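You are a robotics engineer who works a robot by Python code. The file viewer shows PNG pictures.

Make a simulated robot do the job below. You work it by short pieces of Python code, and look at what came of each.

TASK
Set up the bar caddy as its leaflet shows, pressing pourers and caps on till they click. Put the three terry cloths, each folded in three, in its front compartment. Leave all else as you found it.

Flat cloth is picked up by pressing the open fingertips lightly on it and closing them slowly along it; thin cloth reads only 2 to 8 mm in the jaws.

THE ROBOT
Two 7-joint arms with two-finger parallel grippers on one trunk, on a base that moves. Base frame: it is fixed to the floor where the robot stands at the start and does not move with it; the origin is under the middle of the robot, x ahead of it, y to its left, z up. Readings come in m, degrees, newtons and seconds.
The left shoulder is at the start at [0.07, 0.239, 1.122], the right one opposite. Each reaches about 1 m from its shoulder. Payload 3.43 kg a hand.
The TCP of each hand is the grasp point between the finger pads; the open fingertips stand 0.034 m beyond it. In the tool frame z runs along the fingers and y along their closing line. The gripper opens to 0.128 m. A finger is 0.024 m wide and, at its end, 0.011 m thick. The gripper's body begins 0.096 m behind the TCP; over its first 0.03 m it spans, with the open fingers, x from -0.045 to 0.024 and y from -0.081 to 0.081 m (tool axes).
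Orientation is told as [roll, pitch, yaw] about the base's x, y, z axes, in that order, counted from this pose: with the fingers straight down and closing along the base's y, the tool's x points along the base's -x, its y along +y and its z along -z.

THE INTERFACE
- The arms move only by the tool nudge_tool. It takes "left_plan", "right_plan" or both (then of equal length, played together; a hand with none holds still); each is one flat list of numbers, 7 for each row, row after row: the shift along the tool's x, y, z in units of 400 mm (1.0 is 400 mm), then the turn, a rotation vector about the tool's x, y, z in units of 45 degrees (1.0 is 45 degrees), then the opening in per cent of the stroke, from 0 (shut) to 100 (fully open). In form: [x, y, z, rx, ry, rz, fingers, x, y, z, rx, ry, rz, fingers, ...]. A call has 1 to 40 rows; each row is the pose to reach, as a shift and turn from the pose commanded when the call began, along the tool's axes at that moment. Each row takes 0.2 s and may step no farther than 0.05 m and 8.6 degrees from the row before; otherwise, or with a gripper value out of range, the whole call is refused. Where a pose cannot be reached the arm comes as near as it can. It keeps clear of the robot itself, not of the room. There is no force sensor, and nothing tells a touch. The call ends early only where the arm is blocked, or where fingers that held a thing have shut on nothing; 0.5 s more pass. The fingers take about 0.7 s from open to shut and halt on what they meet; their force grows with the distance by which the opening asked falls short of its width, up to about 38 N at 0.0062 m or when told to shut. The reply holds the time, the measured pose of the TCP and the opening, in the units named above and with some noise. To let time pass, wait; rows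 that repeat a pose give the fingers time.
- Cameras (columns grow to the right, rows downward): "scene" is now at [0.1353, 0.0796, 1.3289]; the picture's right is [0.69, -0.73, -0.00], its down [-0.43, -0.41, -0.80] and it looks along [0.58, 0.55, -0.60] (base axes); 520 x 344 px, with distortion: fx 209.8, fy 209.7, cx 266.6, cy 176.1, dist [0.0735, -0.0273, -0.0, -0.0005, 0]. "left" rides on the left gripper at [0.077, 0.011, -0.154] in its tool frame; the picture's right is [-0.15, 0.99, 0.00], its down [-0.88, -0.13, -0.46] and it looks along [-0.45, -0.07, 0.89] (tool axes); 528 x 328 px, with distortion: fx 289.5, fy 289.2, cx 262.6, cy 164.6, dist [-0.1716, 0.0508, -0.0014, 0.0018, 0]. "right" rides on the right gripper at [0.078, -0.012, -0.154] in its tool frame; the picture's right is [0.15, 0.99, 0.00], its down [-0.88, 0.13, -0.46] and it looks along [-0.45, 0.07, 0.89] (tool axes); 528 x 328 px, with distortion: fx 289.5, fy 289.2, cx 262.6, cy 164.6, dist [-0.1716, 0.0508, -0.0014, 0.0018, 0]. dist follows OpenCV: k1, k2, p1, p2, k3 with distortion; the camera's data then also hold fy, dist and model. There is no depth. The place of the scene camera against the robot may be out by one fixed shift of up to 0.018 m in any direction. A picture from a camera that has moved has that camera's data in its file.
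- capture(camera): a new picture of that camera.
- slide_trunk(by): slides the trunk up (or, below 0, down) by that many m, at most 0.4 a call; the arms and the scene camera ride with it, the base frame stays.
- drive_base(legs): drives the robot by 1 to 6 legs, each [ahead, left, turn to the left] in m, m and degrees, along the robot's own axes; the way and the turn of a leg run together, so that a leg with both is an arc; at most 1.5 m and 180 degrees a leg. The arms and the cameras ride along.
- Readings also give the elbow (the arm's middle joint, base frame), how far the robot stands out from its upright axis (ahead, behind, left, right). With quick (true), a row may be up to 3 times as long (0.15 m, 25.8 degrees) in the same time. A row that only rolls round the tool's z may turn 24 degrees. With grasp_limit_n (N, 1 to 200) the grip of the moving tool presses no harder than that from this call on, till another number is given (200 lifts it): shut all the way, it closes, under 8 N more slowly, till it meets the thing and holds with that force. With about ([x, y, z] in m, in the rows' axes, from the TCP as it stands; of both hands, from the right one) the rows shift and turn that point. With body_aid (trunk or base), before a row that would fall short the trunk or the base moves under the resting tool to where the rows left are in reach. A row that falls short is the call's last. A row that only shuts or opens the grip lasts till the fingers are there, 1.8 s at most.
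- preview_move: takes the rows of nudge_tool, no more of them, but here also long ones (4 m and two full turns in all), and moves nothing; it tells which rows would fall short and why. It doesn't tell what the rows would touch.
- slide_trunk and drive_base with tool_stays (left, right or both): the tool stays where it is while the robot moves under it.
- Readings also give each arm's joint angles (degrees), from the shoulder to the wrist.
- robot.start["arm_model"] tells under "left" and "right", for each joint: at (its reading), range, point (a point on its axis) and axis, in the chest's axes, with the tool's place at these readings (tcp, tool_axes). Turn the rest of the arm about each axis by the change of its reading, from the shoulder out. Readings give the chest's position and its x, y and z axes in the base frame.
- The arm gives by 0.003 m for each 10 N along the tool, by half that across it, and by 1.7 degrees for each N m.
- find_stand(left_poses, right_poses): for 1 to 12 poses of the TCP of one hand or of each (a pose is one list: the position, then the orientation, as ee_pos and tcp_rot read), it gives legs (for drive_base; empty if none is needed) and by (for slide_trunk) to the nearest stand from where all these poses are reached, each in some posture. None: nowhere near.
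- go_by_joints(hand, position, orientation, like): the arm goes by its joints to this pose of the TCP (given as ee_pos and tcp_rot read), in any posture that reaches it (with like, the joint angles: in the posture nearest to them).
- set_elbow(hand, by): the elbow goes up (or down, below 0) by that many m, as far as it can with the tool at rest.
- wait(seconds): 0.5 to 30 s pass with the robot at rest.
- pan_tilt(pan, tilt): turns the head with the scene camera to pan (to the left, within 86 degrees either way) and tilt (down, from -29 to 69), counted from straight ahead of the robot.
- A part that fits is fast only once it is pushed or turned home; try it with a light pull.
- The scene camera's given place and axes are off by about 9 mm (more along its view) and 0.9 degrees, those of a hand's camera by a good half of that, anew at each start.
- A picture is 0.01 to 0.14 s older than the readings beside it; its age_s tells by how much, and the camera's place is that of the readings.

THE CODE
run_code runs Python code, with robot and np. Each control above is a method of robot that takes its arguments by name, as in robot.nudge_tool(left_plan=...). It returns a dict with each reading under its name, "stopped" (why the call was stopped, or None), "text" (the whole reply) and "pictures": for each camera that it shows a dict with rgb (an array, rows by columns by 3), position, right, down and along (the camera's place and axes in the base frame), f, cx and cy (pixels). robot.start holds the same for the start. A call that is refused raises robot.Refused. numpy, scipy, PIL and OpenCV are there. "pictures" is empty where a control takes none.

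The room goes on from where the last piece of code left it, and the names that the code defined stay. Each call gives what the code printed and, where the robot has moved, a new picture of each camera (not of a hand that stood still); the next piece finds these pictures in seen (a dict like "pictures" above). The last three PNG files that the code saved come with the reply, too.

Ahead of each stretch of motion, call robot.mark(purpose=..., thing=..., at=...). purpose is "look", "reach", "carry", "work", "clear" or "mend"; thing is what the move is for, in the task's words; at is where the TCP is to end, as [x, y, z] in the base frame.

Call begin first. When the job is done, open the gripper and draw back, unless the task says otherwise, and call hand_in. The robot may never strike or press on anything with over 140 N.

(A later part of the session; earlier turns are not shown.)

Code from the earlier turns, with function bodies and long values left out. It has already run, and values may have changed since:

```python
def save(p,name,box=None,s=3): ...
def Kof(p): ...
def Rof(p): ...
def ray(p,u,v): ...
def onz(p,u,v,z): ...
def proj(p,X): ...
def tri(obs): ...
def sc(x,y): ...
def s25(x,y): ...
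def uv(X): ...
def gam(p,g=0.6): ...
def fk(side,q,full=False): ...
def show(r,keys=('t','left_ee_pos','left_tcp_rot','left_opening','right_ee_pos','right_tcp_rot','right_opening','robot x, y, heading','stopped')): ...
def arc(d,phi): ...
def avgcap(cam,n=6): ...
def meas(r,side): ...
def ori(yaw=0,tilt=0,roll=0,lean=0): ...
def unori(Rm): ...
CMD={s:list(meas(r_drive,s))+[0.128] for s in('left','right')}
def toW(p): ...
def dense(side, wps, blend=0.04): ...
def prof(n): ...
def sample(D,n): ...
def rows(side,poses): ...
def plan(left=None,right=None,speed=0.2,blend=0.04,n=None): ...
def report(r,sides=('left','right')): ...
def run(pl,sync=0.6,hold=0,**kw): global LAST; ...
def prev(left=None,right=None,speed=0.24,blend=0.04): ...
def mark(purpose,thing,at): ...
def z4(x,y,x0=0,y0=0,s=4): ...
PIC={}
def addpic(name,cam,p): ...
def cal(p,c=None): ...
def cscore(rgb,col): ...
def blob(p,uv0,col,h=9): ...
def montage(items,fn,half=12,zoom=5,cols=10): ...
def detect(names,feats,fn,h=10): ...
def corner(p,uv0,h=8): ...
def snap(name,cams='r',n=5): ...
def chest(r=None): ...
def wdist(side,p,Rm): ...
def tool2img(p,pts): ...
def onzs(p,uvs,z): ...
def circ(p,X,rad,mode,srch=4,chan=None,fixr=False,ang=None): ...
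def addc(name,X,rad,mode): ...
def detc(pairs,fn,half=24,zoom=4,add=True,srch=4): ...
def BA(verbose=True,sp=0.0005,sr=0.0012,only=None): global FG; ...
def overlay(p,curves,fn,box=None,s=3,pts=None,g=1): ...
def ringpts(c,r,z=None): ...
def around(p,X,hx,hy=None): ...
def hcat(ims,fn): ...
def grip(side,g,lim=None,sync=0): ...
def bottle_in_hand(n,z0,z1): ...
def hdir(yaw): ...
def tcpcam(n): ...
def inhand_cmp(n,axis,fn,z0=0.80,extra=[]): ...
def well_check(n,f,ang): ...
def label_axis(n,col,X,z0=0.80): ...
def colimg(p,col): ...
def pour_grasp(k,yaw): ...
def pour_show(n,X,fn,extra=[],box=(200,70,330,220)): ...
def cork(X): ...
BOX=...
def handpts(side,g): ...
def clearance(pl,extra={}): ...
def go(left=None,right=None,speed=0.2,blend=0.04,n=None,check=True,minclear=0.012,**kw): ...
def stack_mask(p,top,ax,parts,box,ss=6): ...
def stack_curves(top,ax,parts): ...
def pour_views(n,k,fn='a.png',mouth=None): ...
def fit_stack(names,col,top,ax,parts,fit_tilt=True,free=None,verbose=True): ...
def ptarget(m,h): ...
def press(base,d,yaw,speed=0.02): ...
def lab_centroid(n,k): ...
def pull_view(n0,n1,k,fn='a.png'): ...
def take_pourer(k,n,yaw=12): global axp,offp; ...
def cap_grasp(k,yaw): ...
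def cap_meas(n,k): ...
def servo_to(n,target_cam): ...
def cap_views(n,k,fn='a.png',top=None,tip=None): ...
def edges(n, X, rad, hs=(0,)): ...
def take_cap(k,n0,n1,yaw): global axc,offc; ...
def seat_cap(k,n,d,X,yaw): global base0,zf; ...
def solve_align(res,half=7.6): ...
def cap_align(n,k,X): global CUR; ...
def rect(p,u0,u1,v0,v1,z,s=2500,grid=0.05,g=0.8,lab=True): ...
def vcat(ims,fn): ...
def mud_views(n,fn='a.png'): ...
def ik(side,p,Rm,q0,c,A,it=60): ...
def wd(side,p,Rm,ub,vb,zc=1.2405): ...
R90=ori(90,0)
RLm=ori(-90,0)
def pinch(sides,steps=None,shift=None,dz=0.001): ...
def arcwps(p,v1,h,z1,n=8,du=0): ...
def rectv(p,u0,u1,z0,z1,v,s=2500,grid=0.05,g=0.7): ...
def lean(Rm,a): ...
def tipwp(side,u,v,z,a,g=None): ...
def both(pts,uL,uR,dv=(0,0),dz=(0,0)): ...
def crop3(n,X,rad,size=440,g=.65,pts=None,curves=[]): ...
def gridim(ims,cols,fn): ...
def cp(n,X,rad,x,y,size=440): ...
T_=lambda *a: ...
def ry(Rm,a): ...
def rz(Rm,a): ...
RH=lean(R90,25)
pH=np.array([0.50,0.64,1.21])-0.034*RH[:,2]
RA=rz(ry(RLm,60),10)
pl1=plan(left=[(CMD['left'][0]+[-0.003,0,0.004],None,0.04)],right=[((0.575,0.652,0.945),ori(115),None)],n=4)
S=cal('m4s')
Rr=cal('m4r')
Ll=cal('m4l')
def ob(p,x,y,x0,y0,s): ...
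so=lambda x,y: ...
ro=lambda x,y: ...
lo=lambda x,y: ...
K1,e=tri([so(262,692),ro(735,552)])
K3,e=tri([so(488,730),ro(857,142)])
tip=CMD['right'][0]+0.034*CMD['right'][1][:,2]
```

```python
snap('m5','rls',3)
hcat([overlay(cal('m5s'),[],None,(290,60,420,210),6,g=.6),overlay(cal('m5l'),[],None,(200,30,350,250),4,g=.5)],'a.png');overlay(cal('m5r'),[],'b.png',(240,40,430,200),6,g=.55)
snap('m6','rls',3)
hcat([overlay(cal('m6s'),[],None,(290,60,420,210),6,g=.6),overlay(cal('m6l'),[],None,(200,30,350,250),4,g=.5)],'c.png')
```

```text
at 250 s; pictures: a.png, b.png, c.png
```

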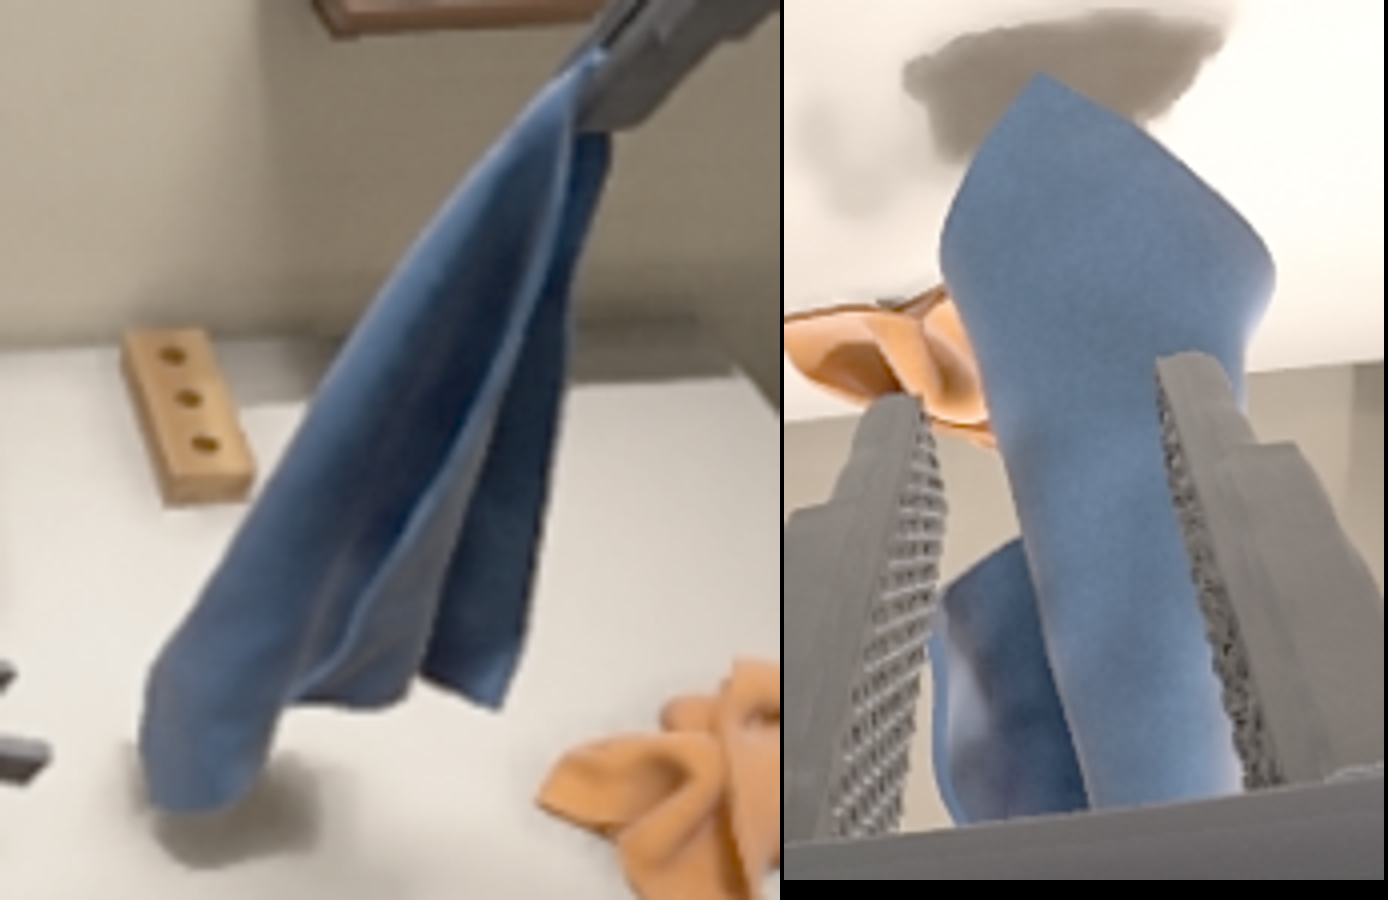

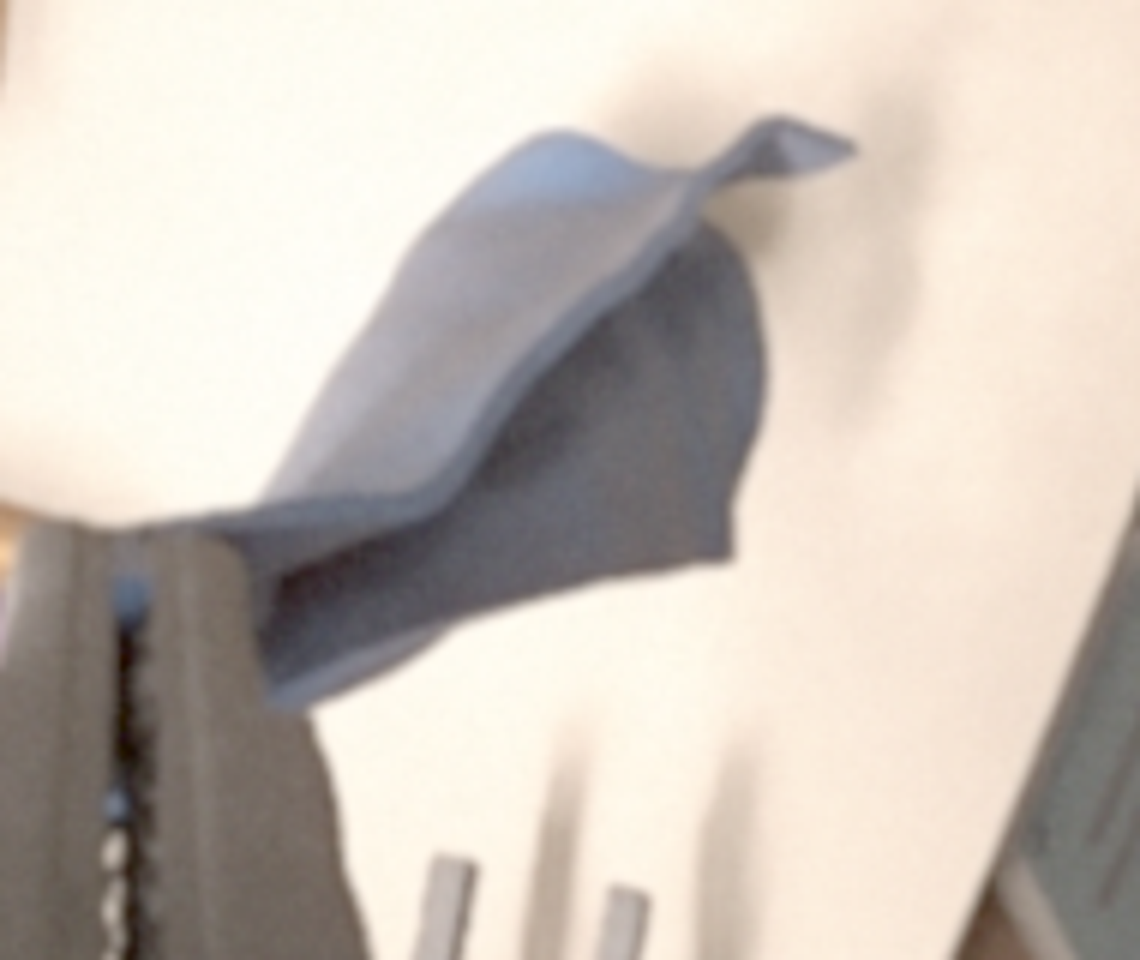

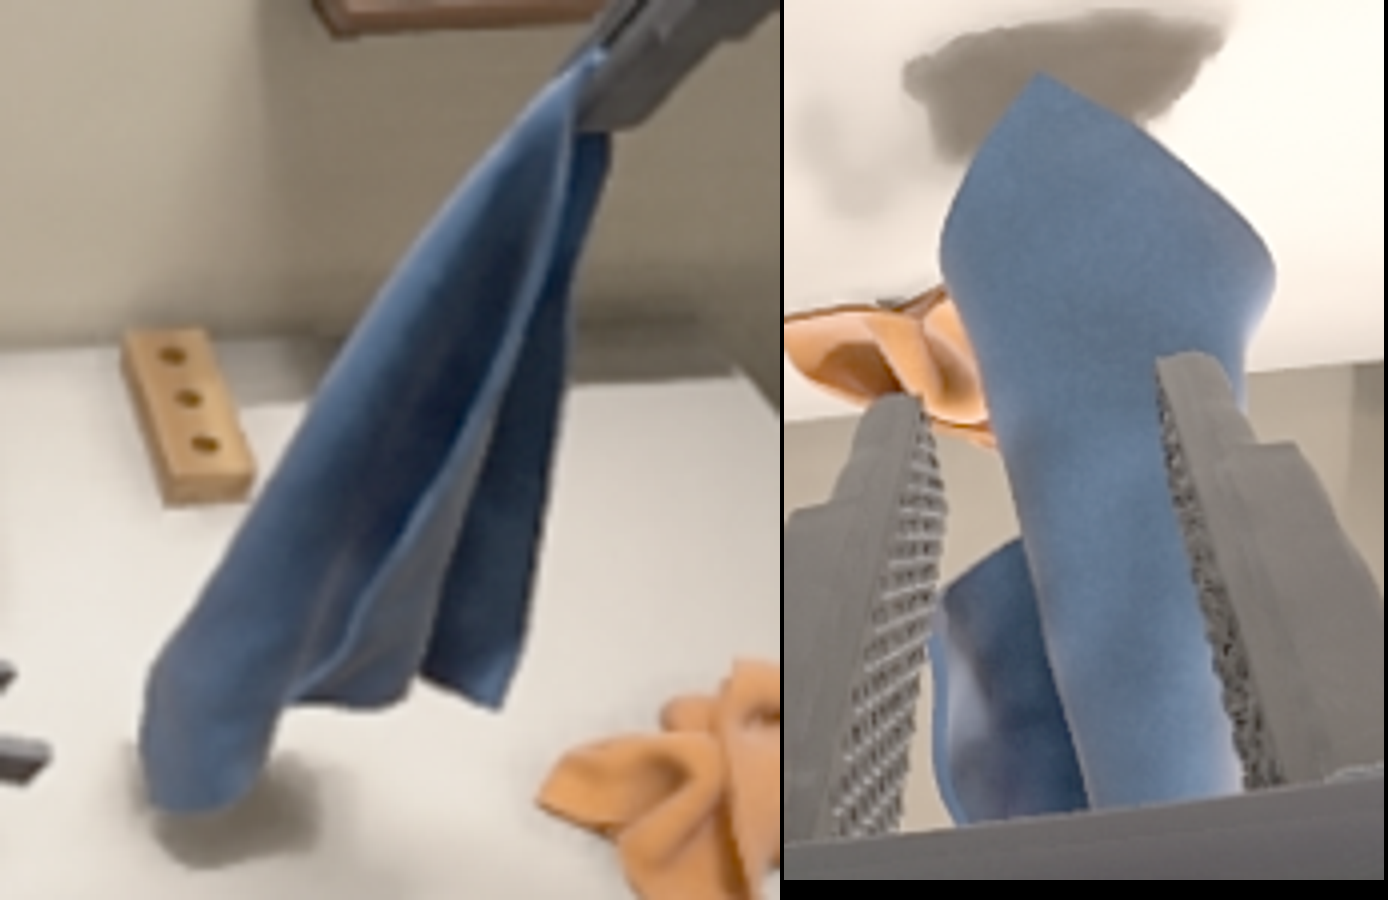

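```python
S=cal('m6s');Rr=cal('m6r');Ll=cal('m6l')
overlay(Rr,[],'b.png',(240,40,430,200),6,g=.55)
X=[]
o,d=ray(*so(283,700))
E=[o+d*t for t in np.linspace(0.55,0.80,11)]
for e in E: print(e.round(3),np.linalg.norm(e-tip).round(3))
overlay(Rr,[np.array(E)],'b.png',(240,40,430,200),6,g=.55,pts=E)
overlay(Ll,[np.array(E)],'a.png',(130,30,400,250),4,g=.5,pts=E)
```

```text
[0.431 0.553 1.011] 0.228
[0.44  0.566 0.992] 0.238
[0.449 0.58  0.974] 0.249
[0.458 0.594 0.955] 0.263
[0.467 0.608 0.936] 0.278
[0.476 0.622 0.917] 0.294
[0.485 0.636 0.899] 0.312
[0.494 0.649 0.88 ] 0.33
[0.504 0.663 0.861] 0.35
[0.513 0.677 0.842] 0.37
[0.522 0.691 0.824] 0.39
at 250 s; pictures: b.png, a.png
```

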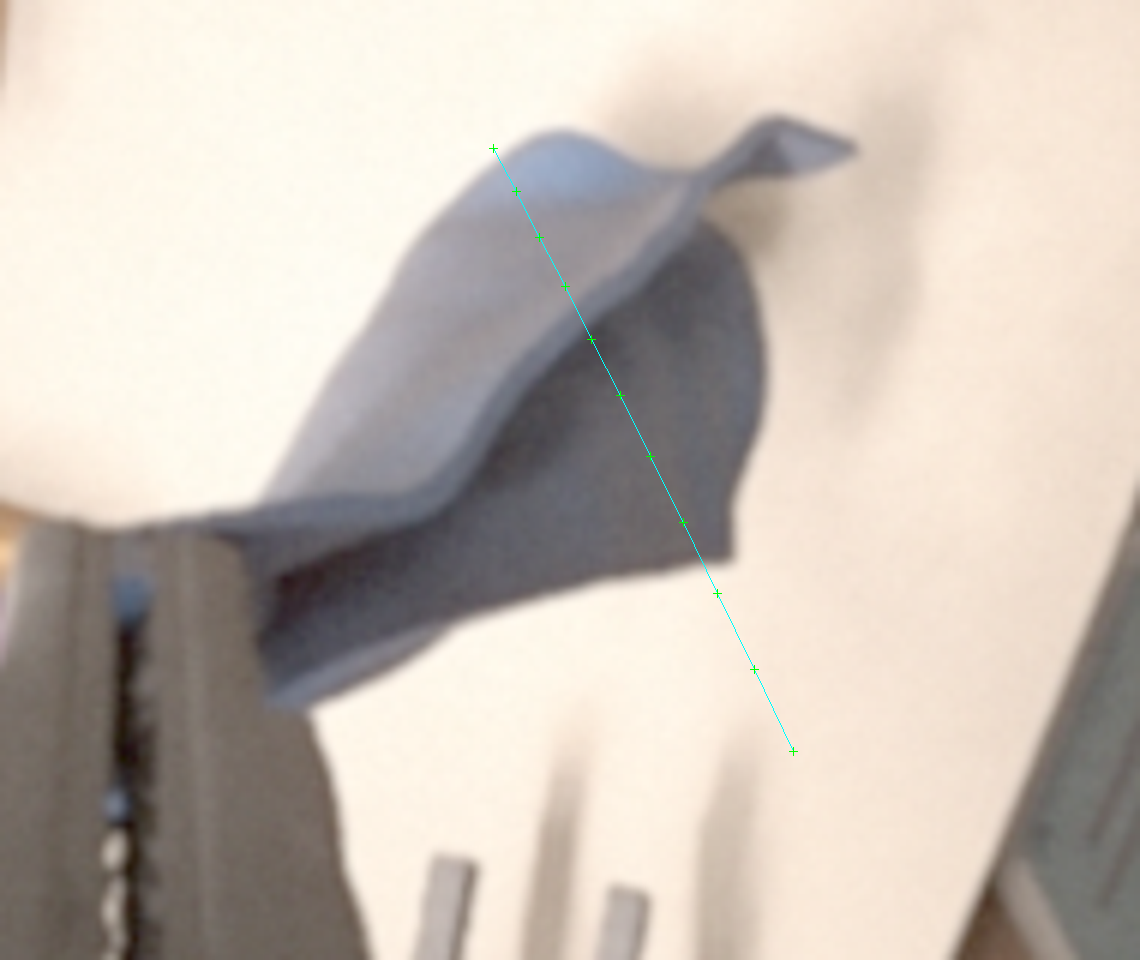

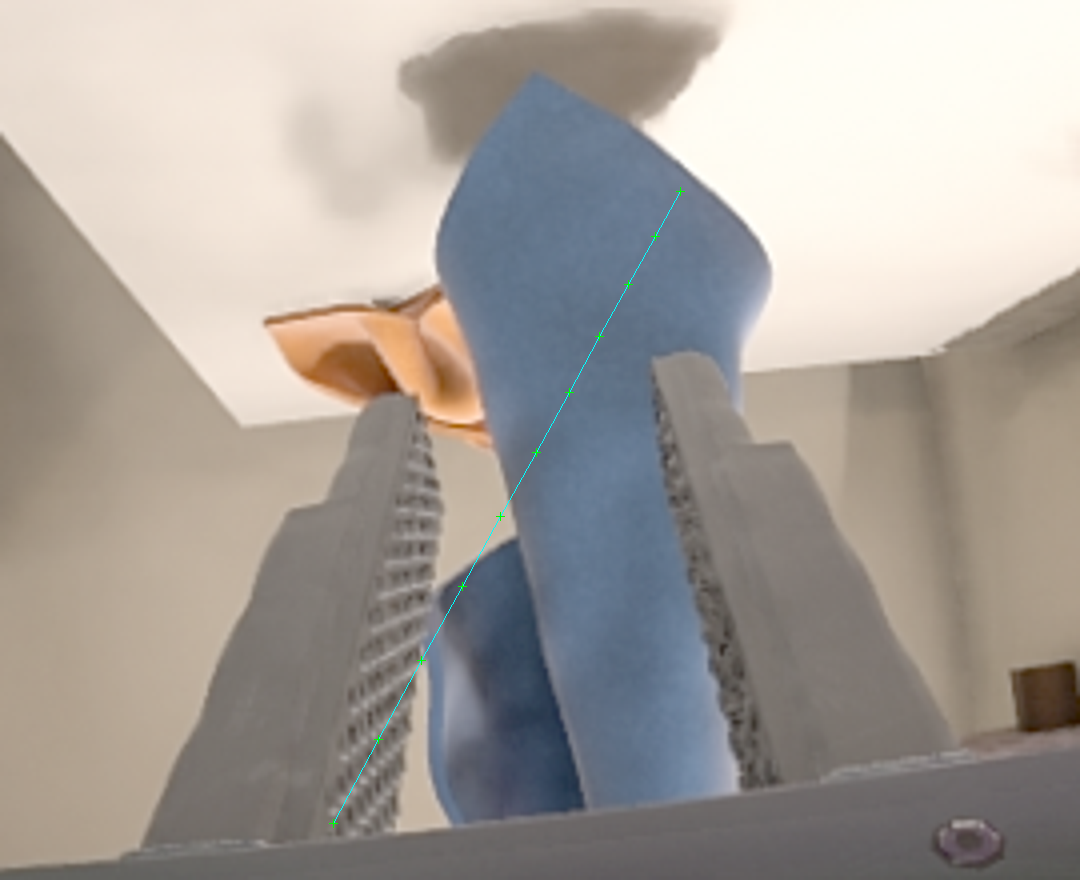

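```python
K1=np.array([0.452,0.583,0.968])
RG=rz(ry(RLm,75),8)
tipG=K1+[0.020,0.002,0.012];pG=tipG-0.034*RG[:,2]
mark('reach','blue terry cloth',pG)
go(left=[(pG-0.04*RG[:,2],RG,0.028)],speed=0.15)
snap('m7','lsr',3)
Ll=cal('m7l');S=cal('m7s');Rr=cal('m7r')
hcat([overlay(S,[],None,(290,60,420,210),6,g=.6,pts=[K1]),overlay(Ll,[],None,(200,30,350,250),4,g=.5,pts=[K1])],'a.png');overlay(Rr,[],'b.png',(240,40,430,200),6,g=.55,pts=[K1])
```

```text
t 251.6 rows 6
left at [0.4013 0.5754 0.9995] {'yaw': np.float64(-81.98), 'tilt': np.float64(75.3), 'lean': np.float64(-0.15)} open 0.029 | cmd err [0.0469 0.3636 0.3474] elbow [-0.15  0.5   0.97] q [48.0, 20.7, -72.5, 120.5, 45.1, -33.6, 10.0]
at 252 s; pictures: scene, left, a.png, b.png
```

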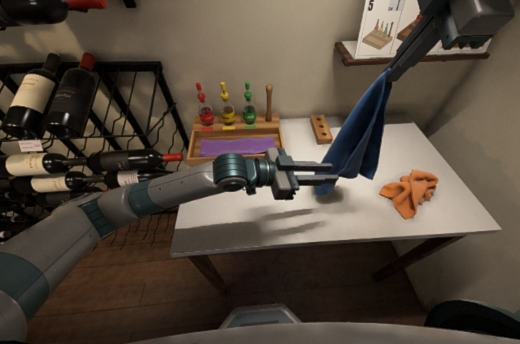

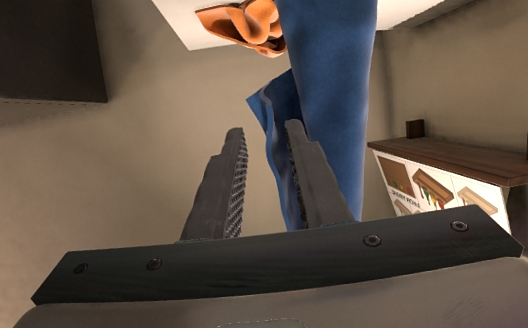

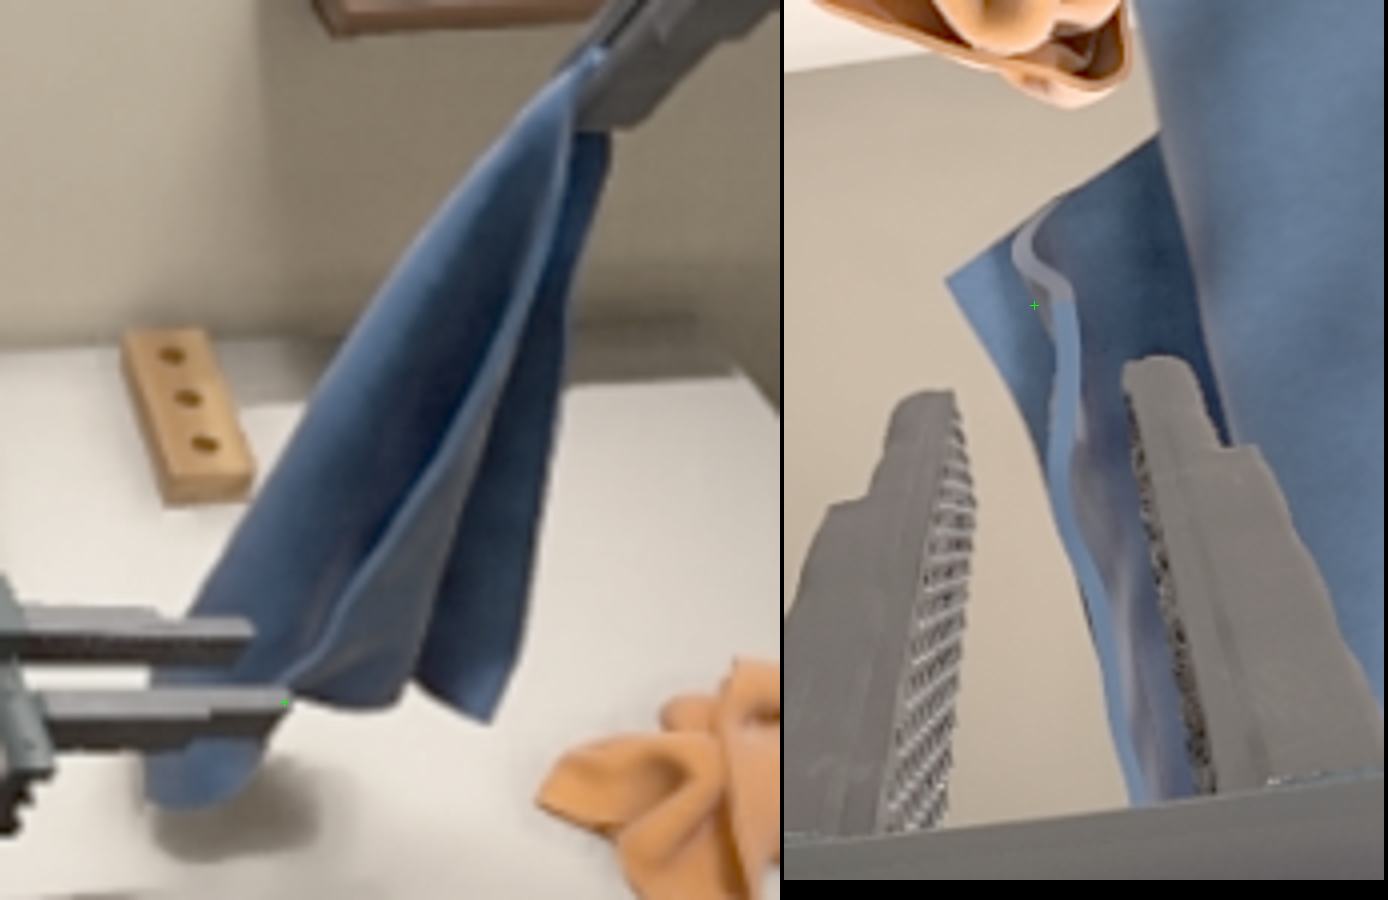

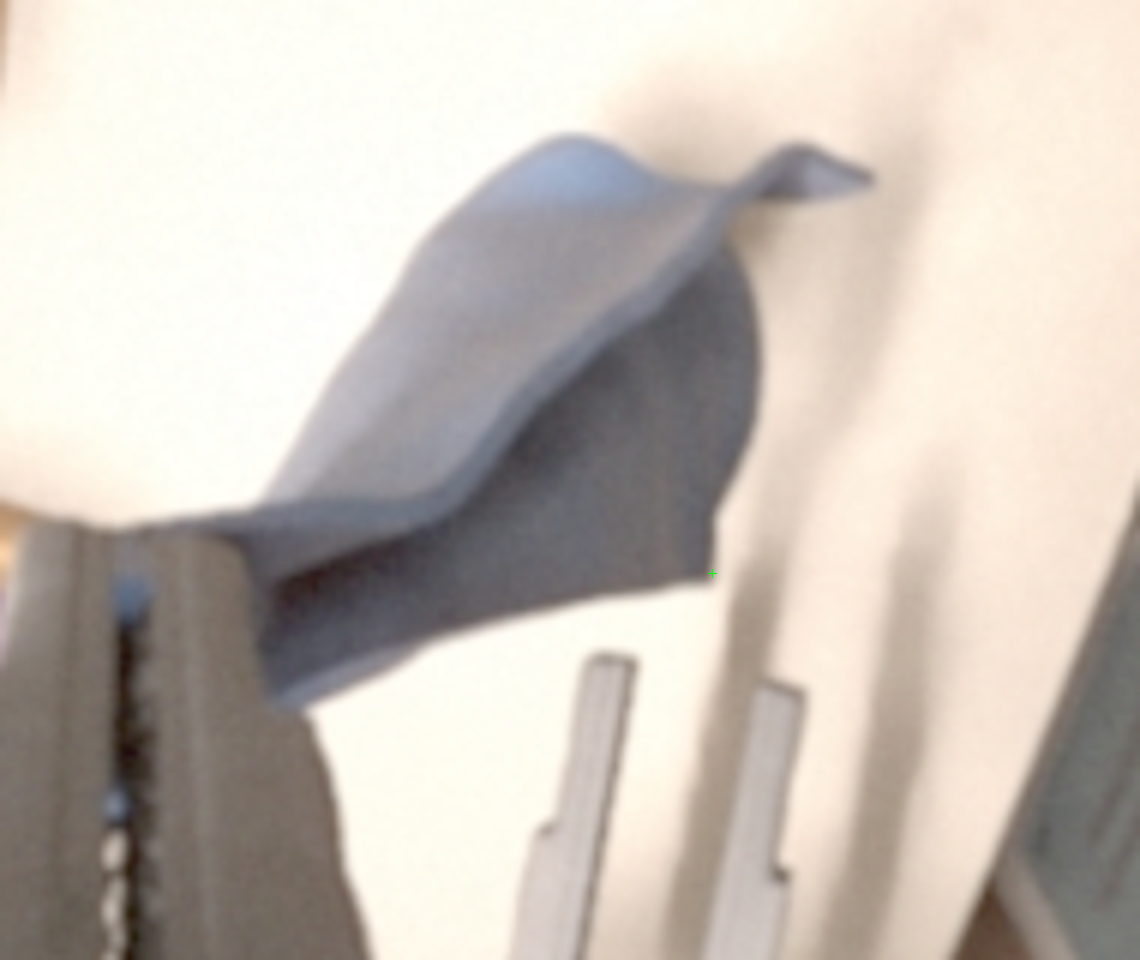

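```python
K1,e=tri([lo(1063,297),ro(714,578),so(275,700)]);print(K1,e)
tipG=K1+[0.021,0.001,0.011];pG=tipG-0.034*RG[:,2]
mark('reach','blue terry cloth',pG)
go(left=[(pG,RG,0.026)],speed=0.08,sync=0)
grip('left',0)
snap('m8','lsr',2)
Ll=cal('m8l');S=cal('m8s');Rr=cal('m8r')
hcat([overlay(S,[],None,(290,60,420,210),6,g=.6),overlay(Ll,[],None,(200,30,350,250),4,g=.5)],'a.png');overlay(Rr,[],'b.png',(240,40,430,200),5,g=.55)
```

```text
[0.4495 0.5853 0.9668] [0.0032, 0.0033, 0.0005]
t 253.6 rows 4
left at [0.4377 0.5817 0.9862] {'yaw': np.float64(-81.97), 'tilt': np.float64(75.0), 'lean': np.float64(-0.26)} open 0.026 | cmd err [-0.3599 -0.0505 -0.4028] elbow [-0.11  0.5   0.96] q [47.7, 15.8, -73.5, 115.3, 43.8, -33.2, 9.3]
t 254.2 rows 1
left at [0.4376 0.5819 0.9859] {'yaw': np.float64(-81.96), 'tilt': np.float64(75.0), 'lean': np.float64(-0.31)} open 0.0029 | cmd err [-0.4348  0.1349 -0.7028] elbow [-0.11  0.5   0.96] q [47.8, 15.8, -73.5, 115.2, 43.9, -33.2, 9.3]
at 255 s; pictures: scene, left, a.png, b.png
```

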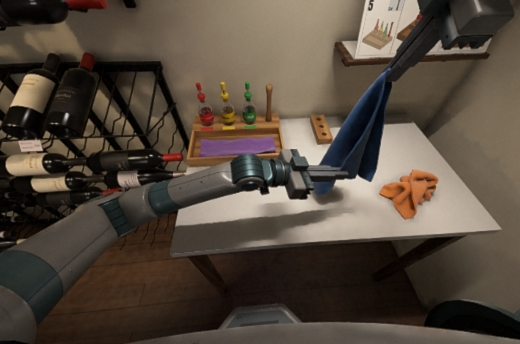

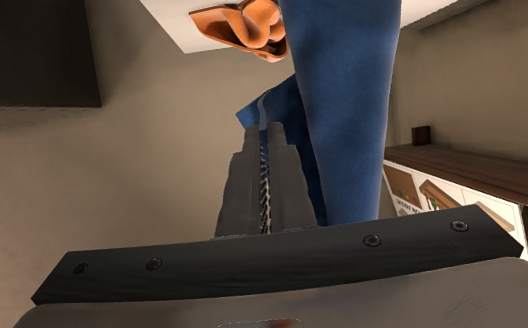

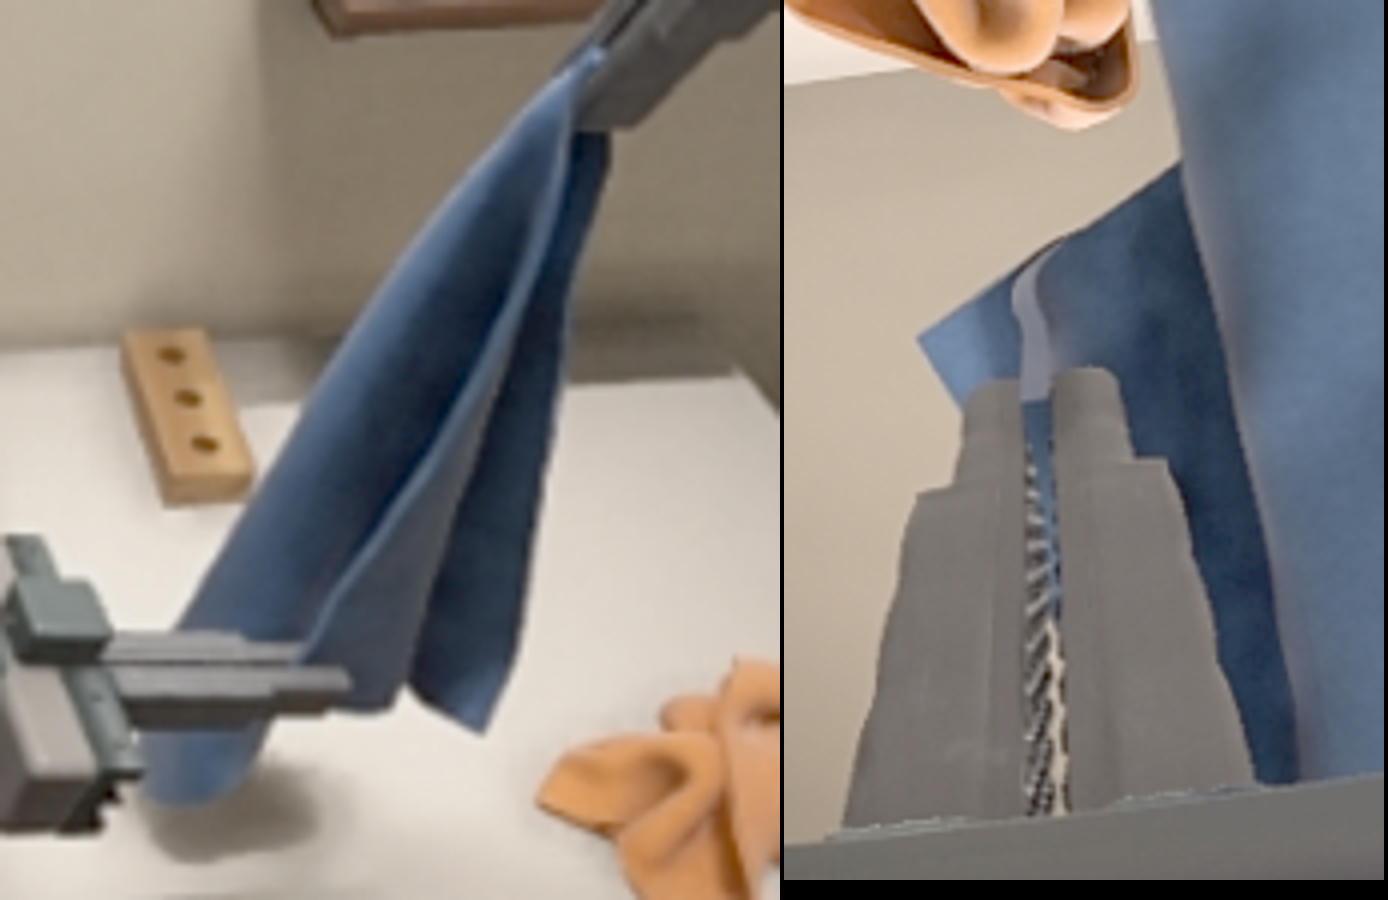

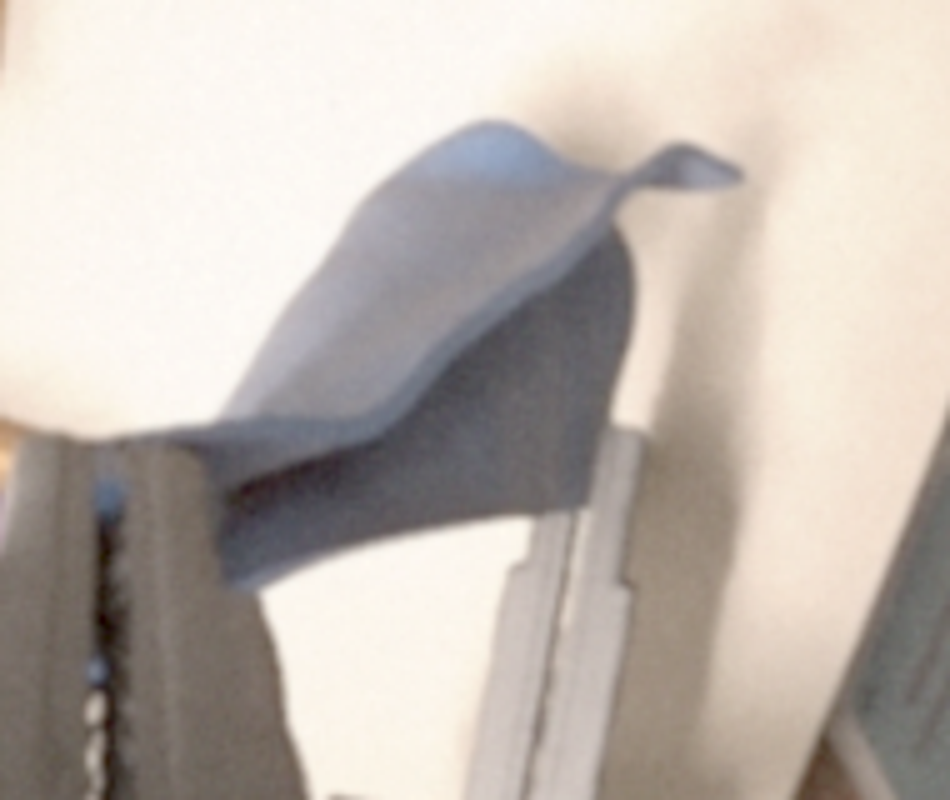

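```python
def tw(Rm,u,v,z,g=None): return (np.array([u,v,z])-0.034*Rm[:,2],Rm,g)
uL,uR=0.080,0.352
wl=[tw(lean(rz(ry(RLm,40),5),10),0.28,0.63,1.09),tipwp('left',uL,0.745,1.125,20)]
wr=[tw(lean(R90,22),0.47,0.67,1.18),tipwp('right',uR,0.745,1.125,20)]
pl=plan(wl,wr,0.16)
tipd=lambda pl:np.array([np.linalg.norm(a[0]+0.034*a[1][:,2]-b[0]-0.034*b[1][:,2]) for a,b in zip(pl['left'],pl['right'])])
print(tipd(pl).round(3))
assert tipd(pl).max()<0.275
mark('carry','blue terry cloth',wr[-1][0])
go(left=wl,right=wr,speed=0.16)
snap('m9','lsr',2)
overlay(cal('m9s'),[],'a.png',(140,20,400,220),4,g=.7)
```

```text
[0.236 0.227 0.213 0.199 0.188 0.181 0.178 0.178 0.183 0.19  0.199 0.21  0.222 0.235 0.249 0.261 0.269 0.272]
t 259.9 rows 18
left at [0.0799 0.7328 1.1569] {'yaw': np.float64(-89.9), 'tilt': np.float64(0.0), 'lean': np.float64(19.9)} open 0.0029 | cmd err [-0.0907 -0.5775 -0.0495] elbow [-0.24  0.55  1.32] q [101.2, 33.7, -82.1, 111.2, 84.2, -95.4, -13.3]
right at [0.3517 0.7329 1.1569] {'yaw': np.float64(89.9), 'tilt': np.float64(0.0), 'lean': np.float64(-19.8)} open 0.0025 | cmd err [-0.2502 -0.4338 -0.0495] elbow [0.67 0.55 1.31] q [100.0, 34.7, -80.4, 111.6, 83.7, -96.7, -14.0]
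at 260 s; pictures: scene, right, left, a.png
```

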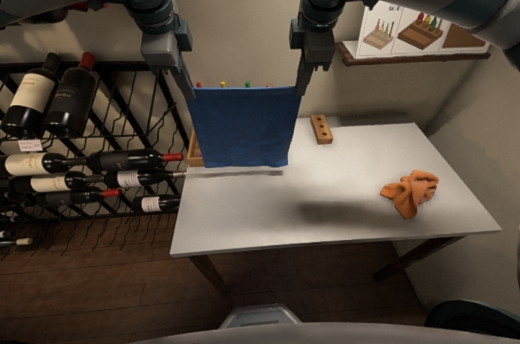

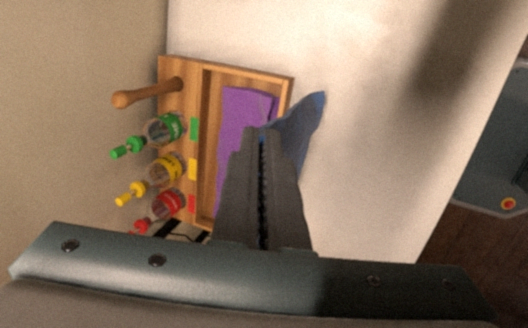

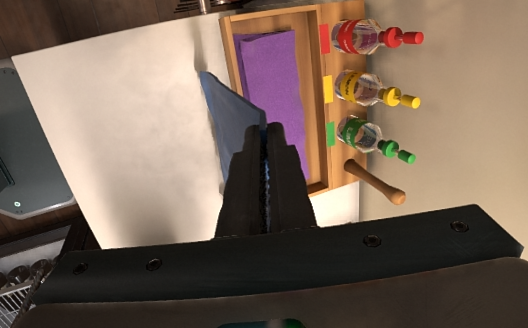

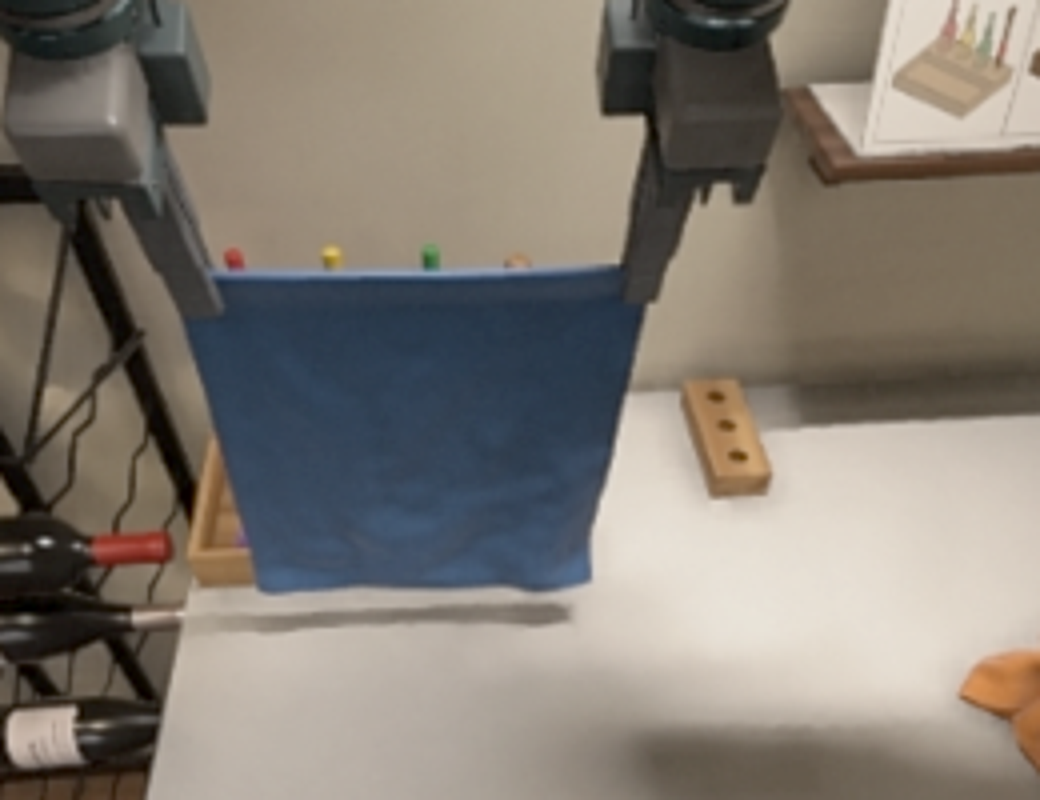

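```python
snap('n0','lsr',2)
S=cal('n0s');Ll=cal('n0l');Rr=cal('n0r')
hcat([overlay(Ll,[],None,(170,10,350,190),4,g=.55),overlay(Rr,[],None,(180,40,360,220),4,g=.55)],'a.png')
overlay(S,[],'b.png',(180,70,320,190),7,g=.6)
hcat([rect(Ll,-0.03,0.2,0.76,1.0,0.822,s=3000),rect(Rr,0.13,0.36,0.76,1.0,0.822,s=3000)],'c.png')
print(BOX)
```

```text
{'shelf': ([0.54, 0.928, 1.09], [1.1, 1.1, 1.11]), 'leaflet': ([0.56, 0.94, 1.1], [1.1, 1.1, 1.5]), 'wall': ([-1, 1.085, 0], [2, 1.3, 2]), 'rackU': ([-1, 0.785, 1.24], [-0.095, 1.1, 2]), 'rackL': ([-1, 0.752, 0], [-0.075, 1.1, 1.0]), 'rackL2': ([-1, 0.85, 0], [-0.078, 1.1, 1.08]), 'foil': ([-1, 0.81, 0.8], [-0.038, 0.845, 0.842]), 'bottles': ([0.008, 0.978, 0.8], [0.25, 1.04, 0.925]), 'tops': ([0.022, 0.99, 0.8], [0.315, 1.025, 1.016]), 'neck1': ([-1, 0.82, 1.265], [-0.048, 0.862, 1.305]), 'neck2': ([-1, 0.808, 1.368], [-0.025, 0.852, 2])}
at 263 s; pictures: a.png, b.png, c.png
```

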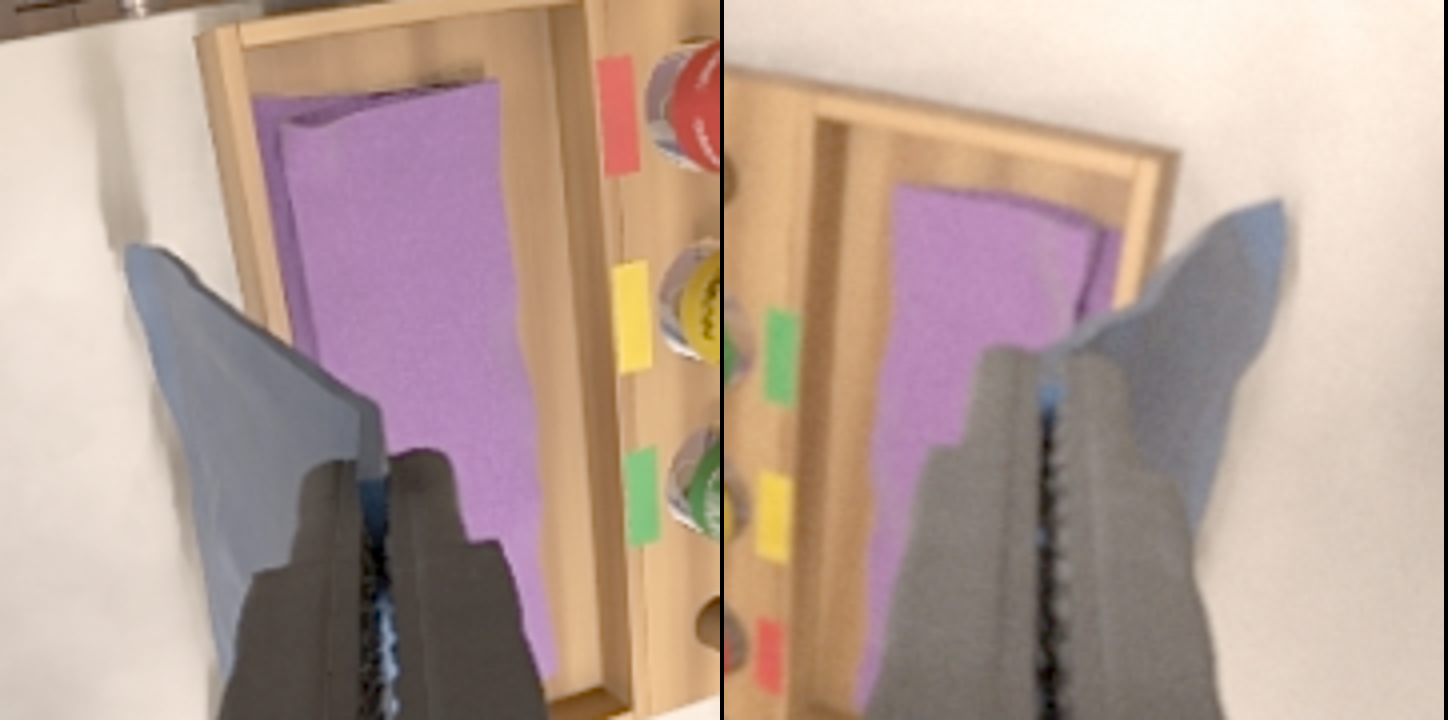

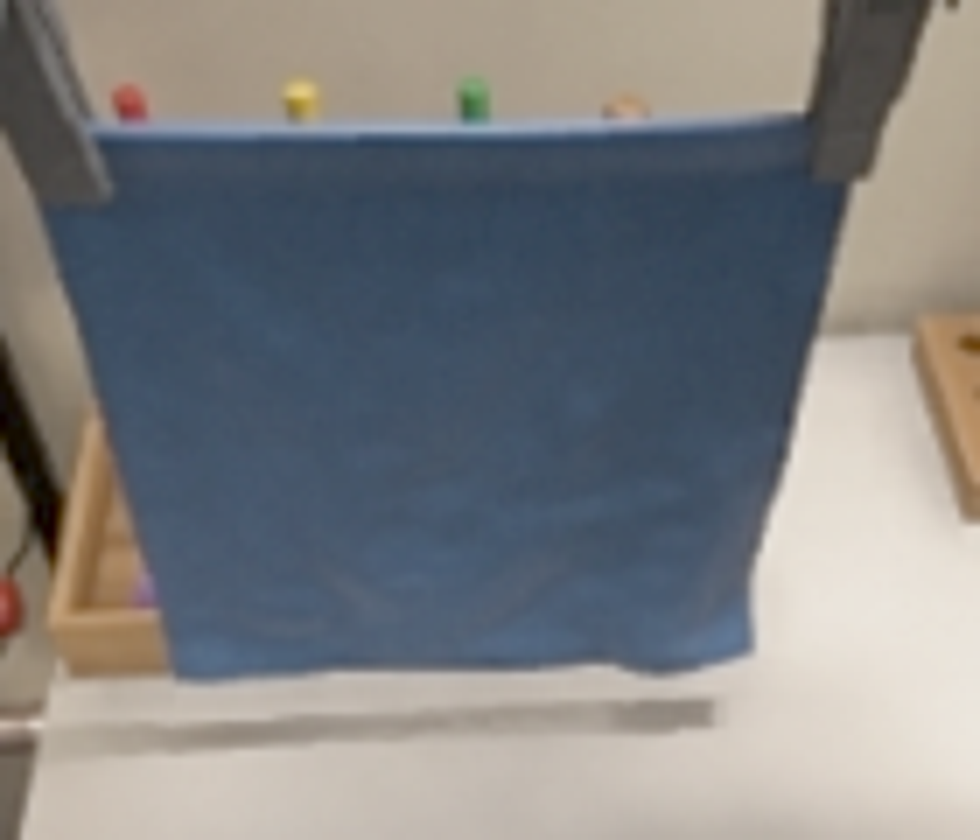

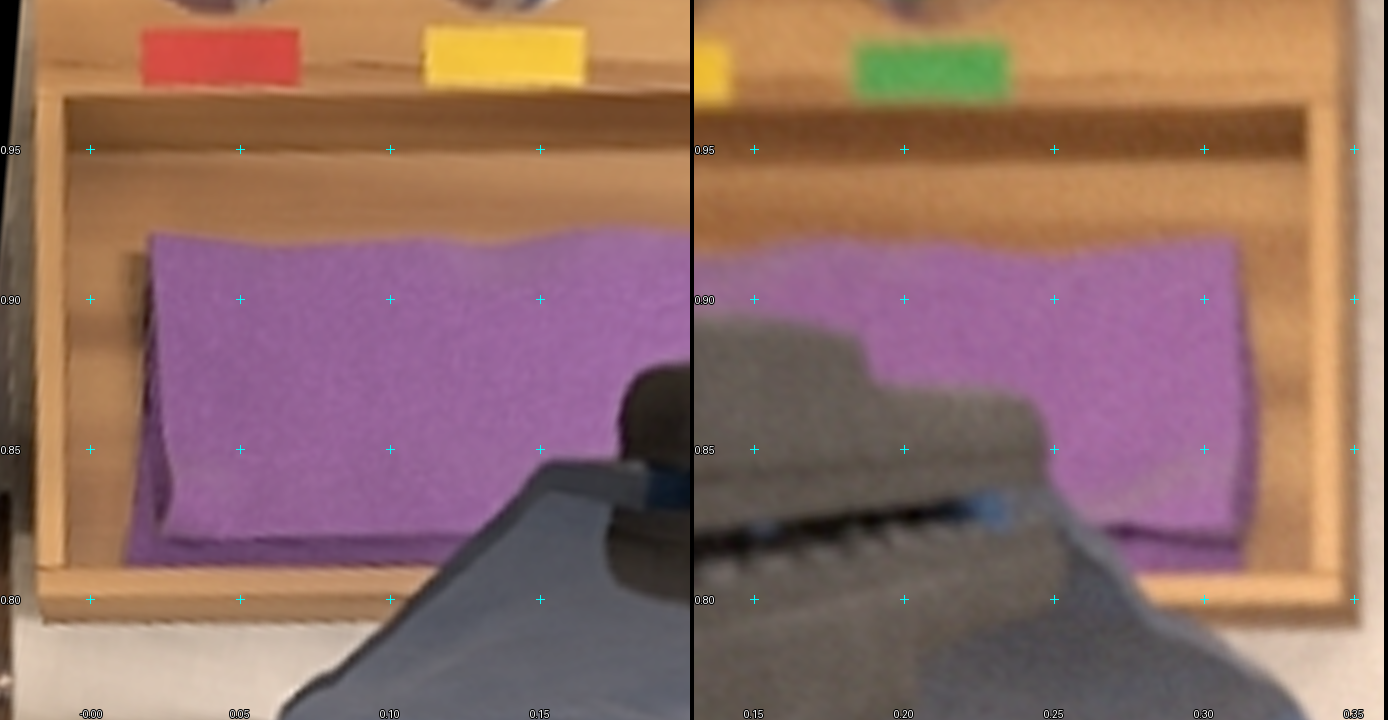

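```python
print('BL',tri([ob(S,176,680,180,70,7),ob(Ll,130,245,170,10,4)]))
print('BR',tri([ob(S,753,653,180,70,7),ob(Rr,1280-724,199,180,40,4)]))
for x,y in [(176,680),(300,673),(450,668),(600,665),(670,673),(753,653)]:
    print(onz(*ob(S,x,y,180,70,7),0.842).round(3))
def tL(u,v,z,a,b=0,g=None):
    Rm=lean(ry(RLm,-b),a);return (np.array([u,v,z])-0.034*Rm[:,2],Rm,g)
for b in (0,8,15):
  for (v,z,a) in [(0.80,1.16,20),(0.915,1.14,20),(0.915,1.11,20),(0.82,1.01,20),(0.935,0.92,18),(0.83,0.84,20),(0.83,0.84,35)]:
    print(b,v,z,a,clearance({'left':[tL(0.036,v,z,a,b,0.004)]}),round(wdist('left',*tL(0.036,v,z,a,b)[:2]),3))
```

```text
BL (array([0.0552, 0.7456, 0.854 ]), [0.0015, 0.0015])
BR (array([0.3469, 0.7423, 0.8526]), [0.0006, 0.0006])
[0.05  0.755 0.842]
[0.113 0.755 0.842]
[0.19  0.753 0.842]
[0.268 0.75  0.842]
[0.304 0.741 0.842]
[0.349 0.752 0.842]
0 0.8 1.16 20 {('left', 'rackU'): 0.03, ('left', 'neck2'): 0.036} 0.549
0 0.915 1.14 20 {('left', 'rackU'): 0.026, ('left', 'neck1'): 0.0, ('left', 'neck2'): 0.013} 0.654
0 0.915 1.11 20 {('left', 'rackU'): 0.026, ('left', 'neck1'): 0.0, ('left', 'neck2'): 0.013} 0.648
0 0.82 1.01 20 {('left', 'rackU'): 0.03} 0.542
0 0.935 0.92 18 {('left', 'rackL2'): 0.011, ('left', 'bottles'): 0.031, ('left', 'tops'): 0.043} 0.667
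0 0.83 0.84 20 {('left', 'rackL'): 0.007} 0.57
0 0.83 0.84 35 {('left', 'rackL'): 0.008} 0.521
8 0.8 1.16 20 {('left', 'neck2'): 0.046} 0.555
8 0.915 1.14 20 {('left', 'neck1'): 0.013, ('left', 'neck2'): 0.014} 0.659
8 0.915 1.11 20 {('left', 'neck1'): 0.005, ('left', 'neck2'): 0.033} 0.653
8 0.82 1.01 20 {} 0.548
8 0.935 0.92 18 {('left', 'rackL2'): 0.04, ('left', 'bottles'): 0.03, ('left', 'tops'): 0.042} 0.673
8 0.83 0.84 20 {('left', 'rackL'): 0.036} 0.577
8 0.83 0.84 35 {('left', 'rackL'): 0.036} 0.529
15 0.8 1.16 20 {('left', 'neck2'): 0.047} 0.562
15 0.915 1.14 20 {('left', 'neck1'): 0.035, ('left', 'neck2'): 0.018} 0.665
15 0.915 1.11 20 {('left', 'neck1'): 0.029, ('left', 'neck2'): 0.03} 0.659
15 0.82 1.01 20 {} 0.557
15 0.935 0.92 18 {('left', 'bottles'): 0.03, ('left', 'tops'): 0.039} 0.681
15 0.83 0.84 20 {} 0.587
15 0.83 0.84 35 {} 0.541
at 263 s; pictures: none, as the robot has not moved
```

```python
def two(pts,uL,uR):
    L_=[];R_=[]
    for p in pts:
        v,z,a=p[:3];b=p[3] if len(p)>3 else 0;g=p[4] if len(p)>4 else None
        L_.append(tL(uL,v,z,a,b,g));R_.append(tipwp('right',uR,v,z,a,g))
    return dict(left=L_,right=R_)
uL,uR=0.045,0.317
w=two([(0.80,1.14,33,2),(0.86,1.137,42,4),(0.925,1.118,46,5)],uL,uR)
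w['left'][0]=tL(0.058,0.80,1.14,33,2);w['right'][0]=tipwp('right',0.330,0.80,1.14,33)
for nxt in ([(0.895,1.088,45,5),(0.815,1.005,35,5)],[(0.86,0.993,30,5),(0.90,0.962,28,5),(0.93,0.912,25,5)],[(0.84,0.84,35,5)]):
    for p in nxt: print(p,clearance({k:[(a,b,0.004) for a,b,_ in v] for k,v in two([p],uL,uR).items()}))
mark('carry','blue terry cloth',w['right'][-1][0])
go(**w,speed=0.09,minclear=0.02)
snap('n1','lsr',2)
S=cal('n1s');Ll=cal('n1l');Rr=cal('n1r')
hcat([overlay(Ll,[],None,(60,0,350,230),3,g=.55),overlay(Rr,[],None,(180,0,470,230),3,g=.55)],'a.png')
overlay(S,[],'b.png',(180,50,320,180),7,g=.6)
```

```text
(0.895, 1.088, 45, 5) {('left', 'neck1'): 0.04}
(0.815, 1.005, 35, 5) {}
(0.86, 0.993, 30, 5) {}
(0.9, 0.962, 28, 5) {}
(0.93, 0.912, 25, 5) {('left', 'rackL2'): 0.035, ('left', 'bottles'): 0.036, ('left', 'tops'): 0.048, ('right', 'tops'): 0.048}
(0.84, 0.84, 35, 5) {('left', 'rackL'): 0.033}
clearance {('left', 'rackU'): 0.049, ('left', 'neck1'): 0.008}
Traceback (most recent call last):
  File "code116", line 13, in <module>
    go(**w,speed=0.09,minclear=0.02)
    ~~^^^^^^^^^^^^^^^^^^^^^^^^^^^^^^
  File "code42", line 27, in go
    if cl and min(cl.values())<minclear: raise RuntimeError('too near')
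                                         ^^^^^^^^^^^^^^^^^^^^^^^^^^^^^^
RuntimeError: too near
at 263 s; pictures: scene
```

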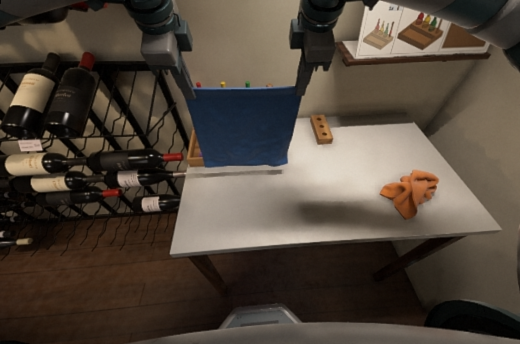

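```python
w=two([(0.80,1.14,36,3),(0.86,1.137,48,6),(0.918,1.118,56,8)],uL,uR)
w['left'][0]=tL(0.058,0.80,1.14,36,3);w['right'][0]=tipwp('right',0.330,0.80,1.14,36)
go(**w,speed=0.1,minclear=0.025)
snap('n1','lsr',2)
S=cal('n1s');Ll=cal('n1l');Rr=cal('n1r')
hcat([overlay(Ll,[],None,(30,0,350,260),2.7,g=.55),overlay(Rr,[],None,(180,0,500,260),2.7,g=.55)],'a.png')
overlay(S,[],'b.png',(180,50,320,180),7,g=.6)
```

```text
clearance {('left', 'neck1'): 0.047}
t 266.3 rows 15
left at [0.05   0.8899 1.137 ] {'yaw': np.float64(-90.16), 'tilt': np.float64(-8.03), 'lean': np.float64(55.84)} open 0.0029 | cmd err [ 0.2371 -0.1679  0.1725] elbow [-0.23  0.56  1.27] q [95.4, 32.6, -92.5, 106.4, 38.1, -83.8, -8.5]
right at [0.3167 0.8897 1.1371] {'yaw': np.float64(90.1), 'tilt': np.float64(-0.0), 'lean': np.float64(-56.2)} open 0.0025 | cmd err [-0.3331 -0.1019  0.0874] elbow [0.64 0.58 1.26] q [92.9, 29.8, -88.9, 105.9, 37.8, -79.5, -9.2]
at 267 s; pictures: scene, right, left, a.png, b.png
```

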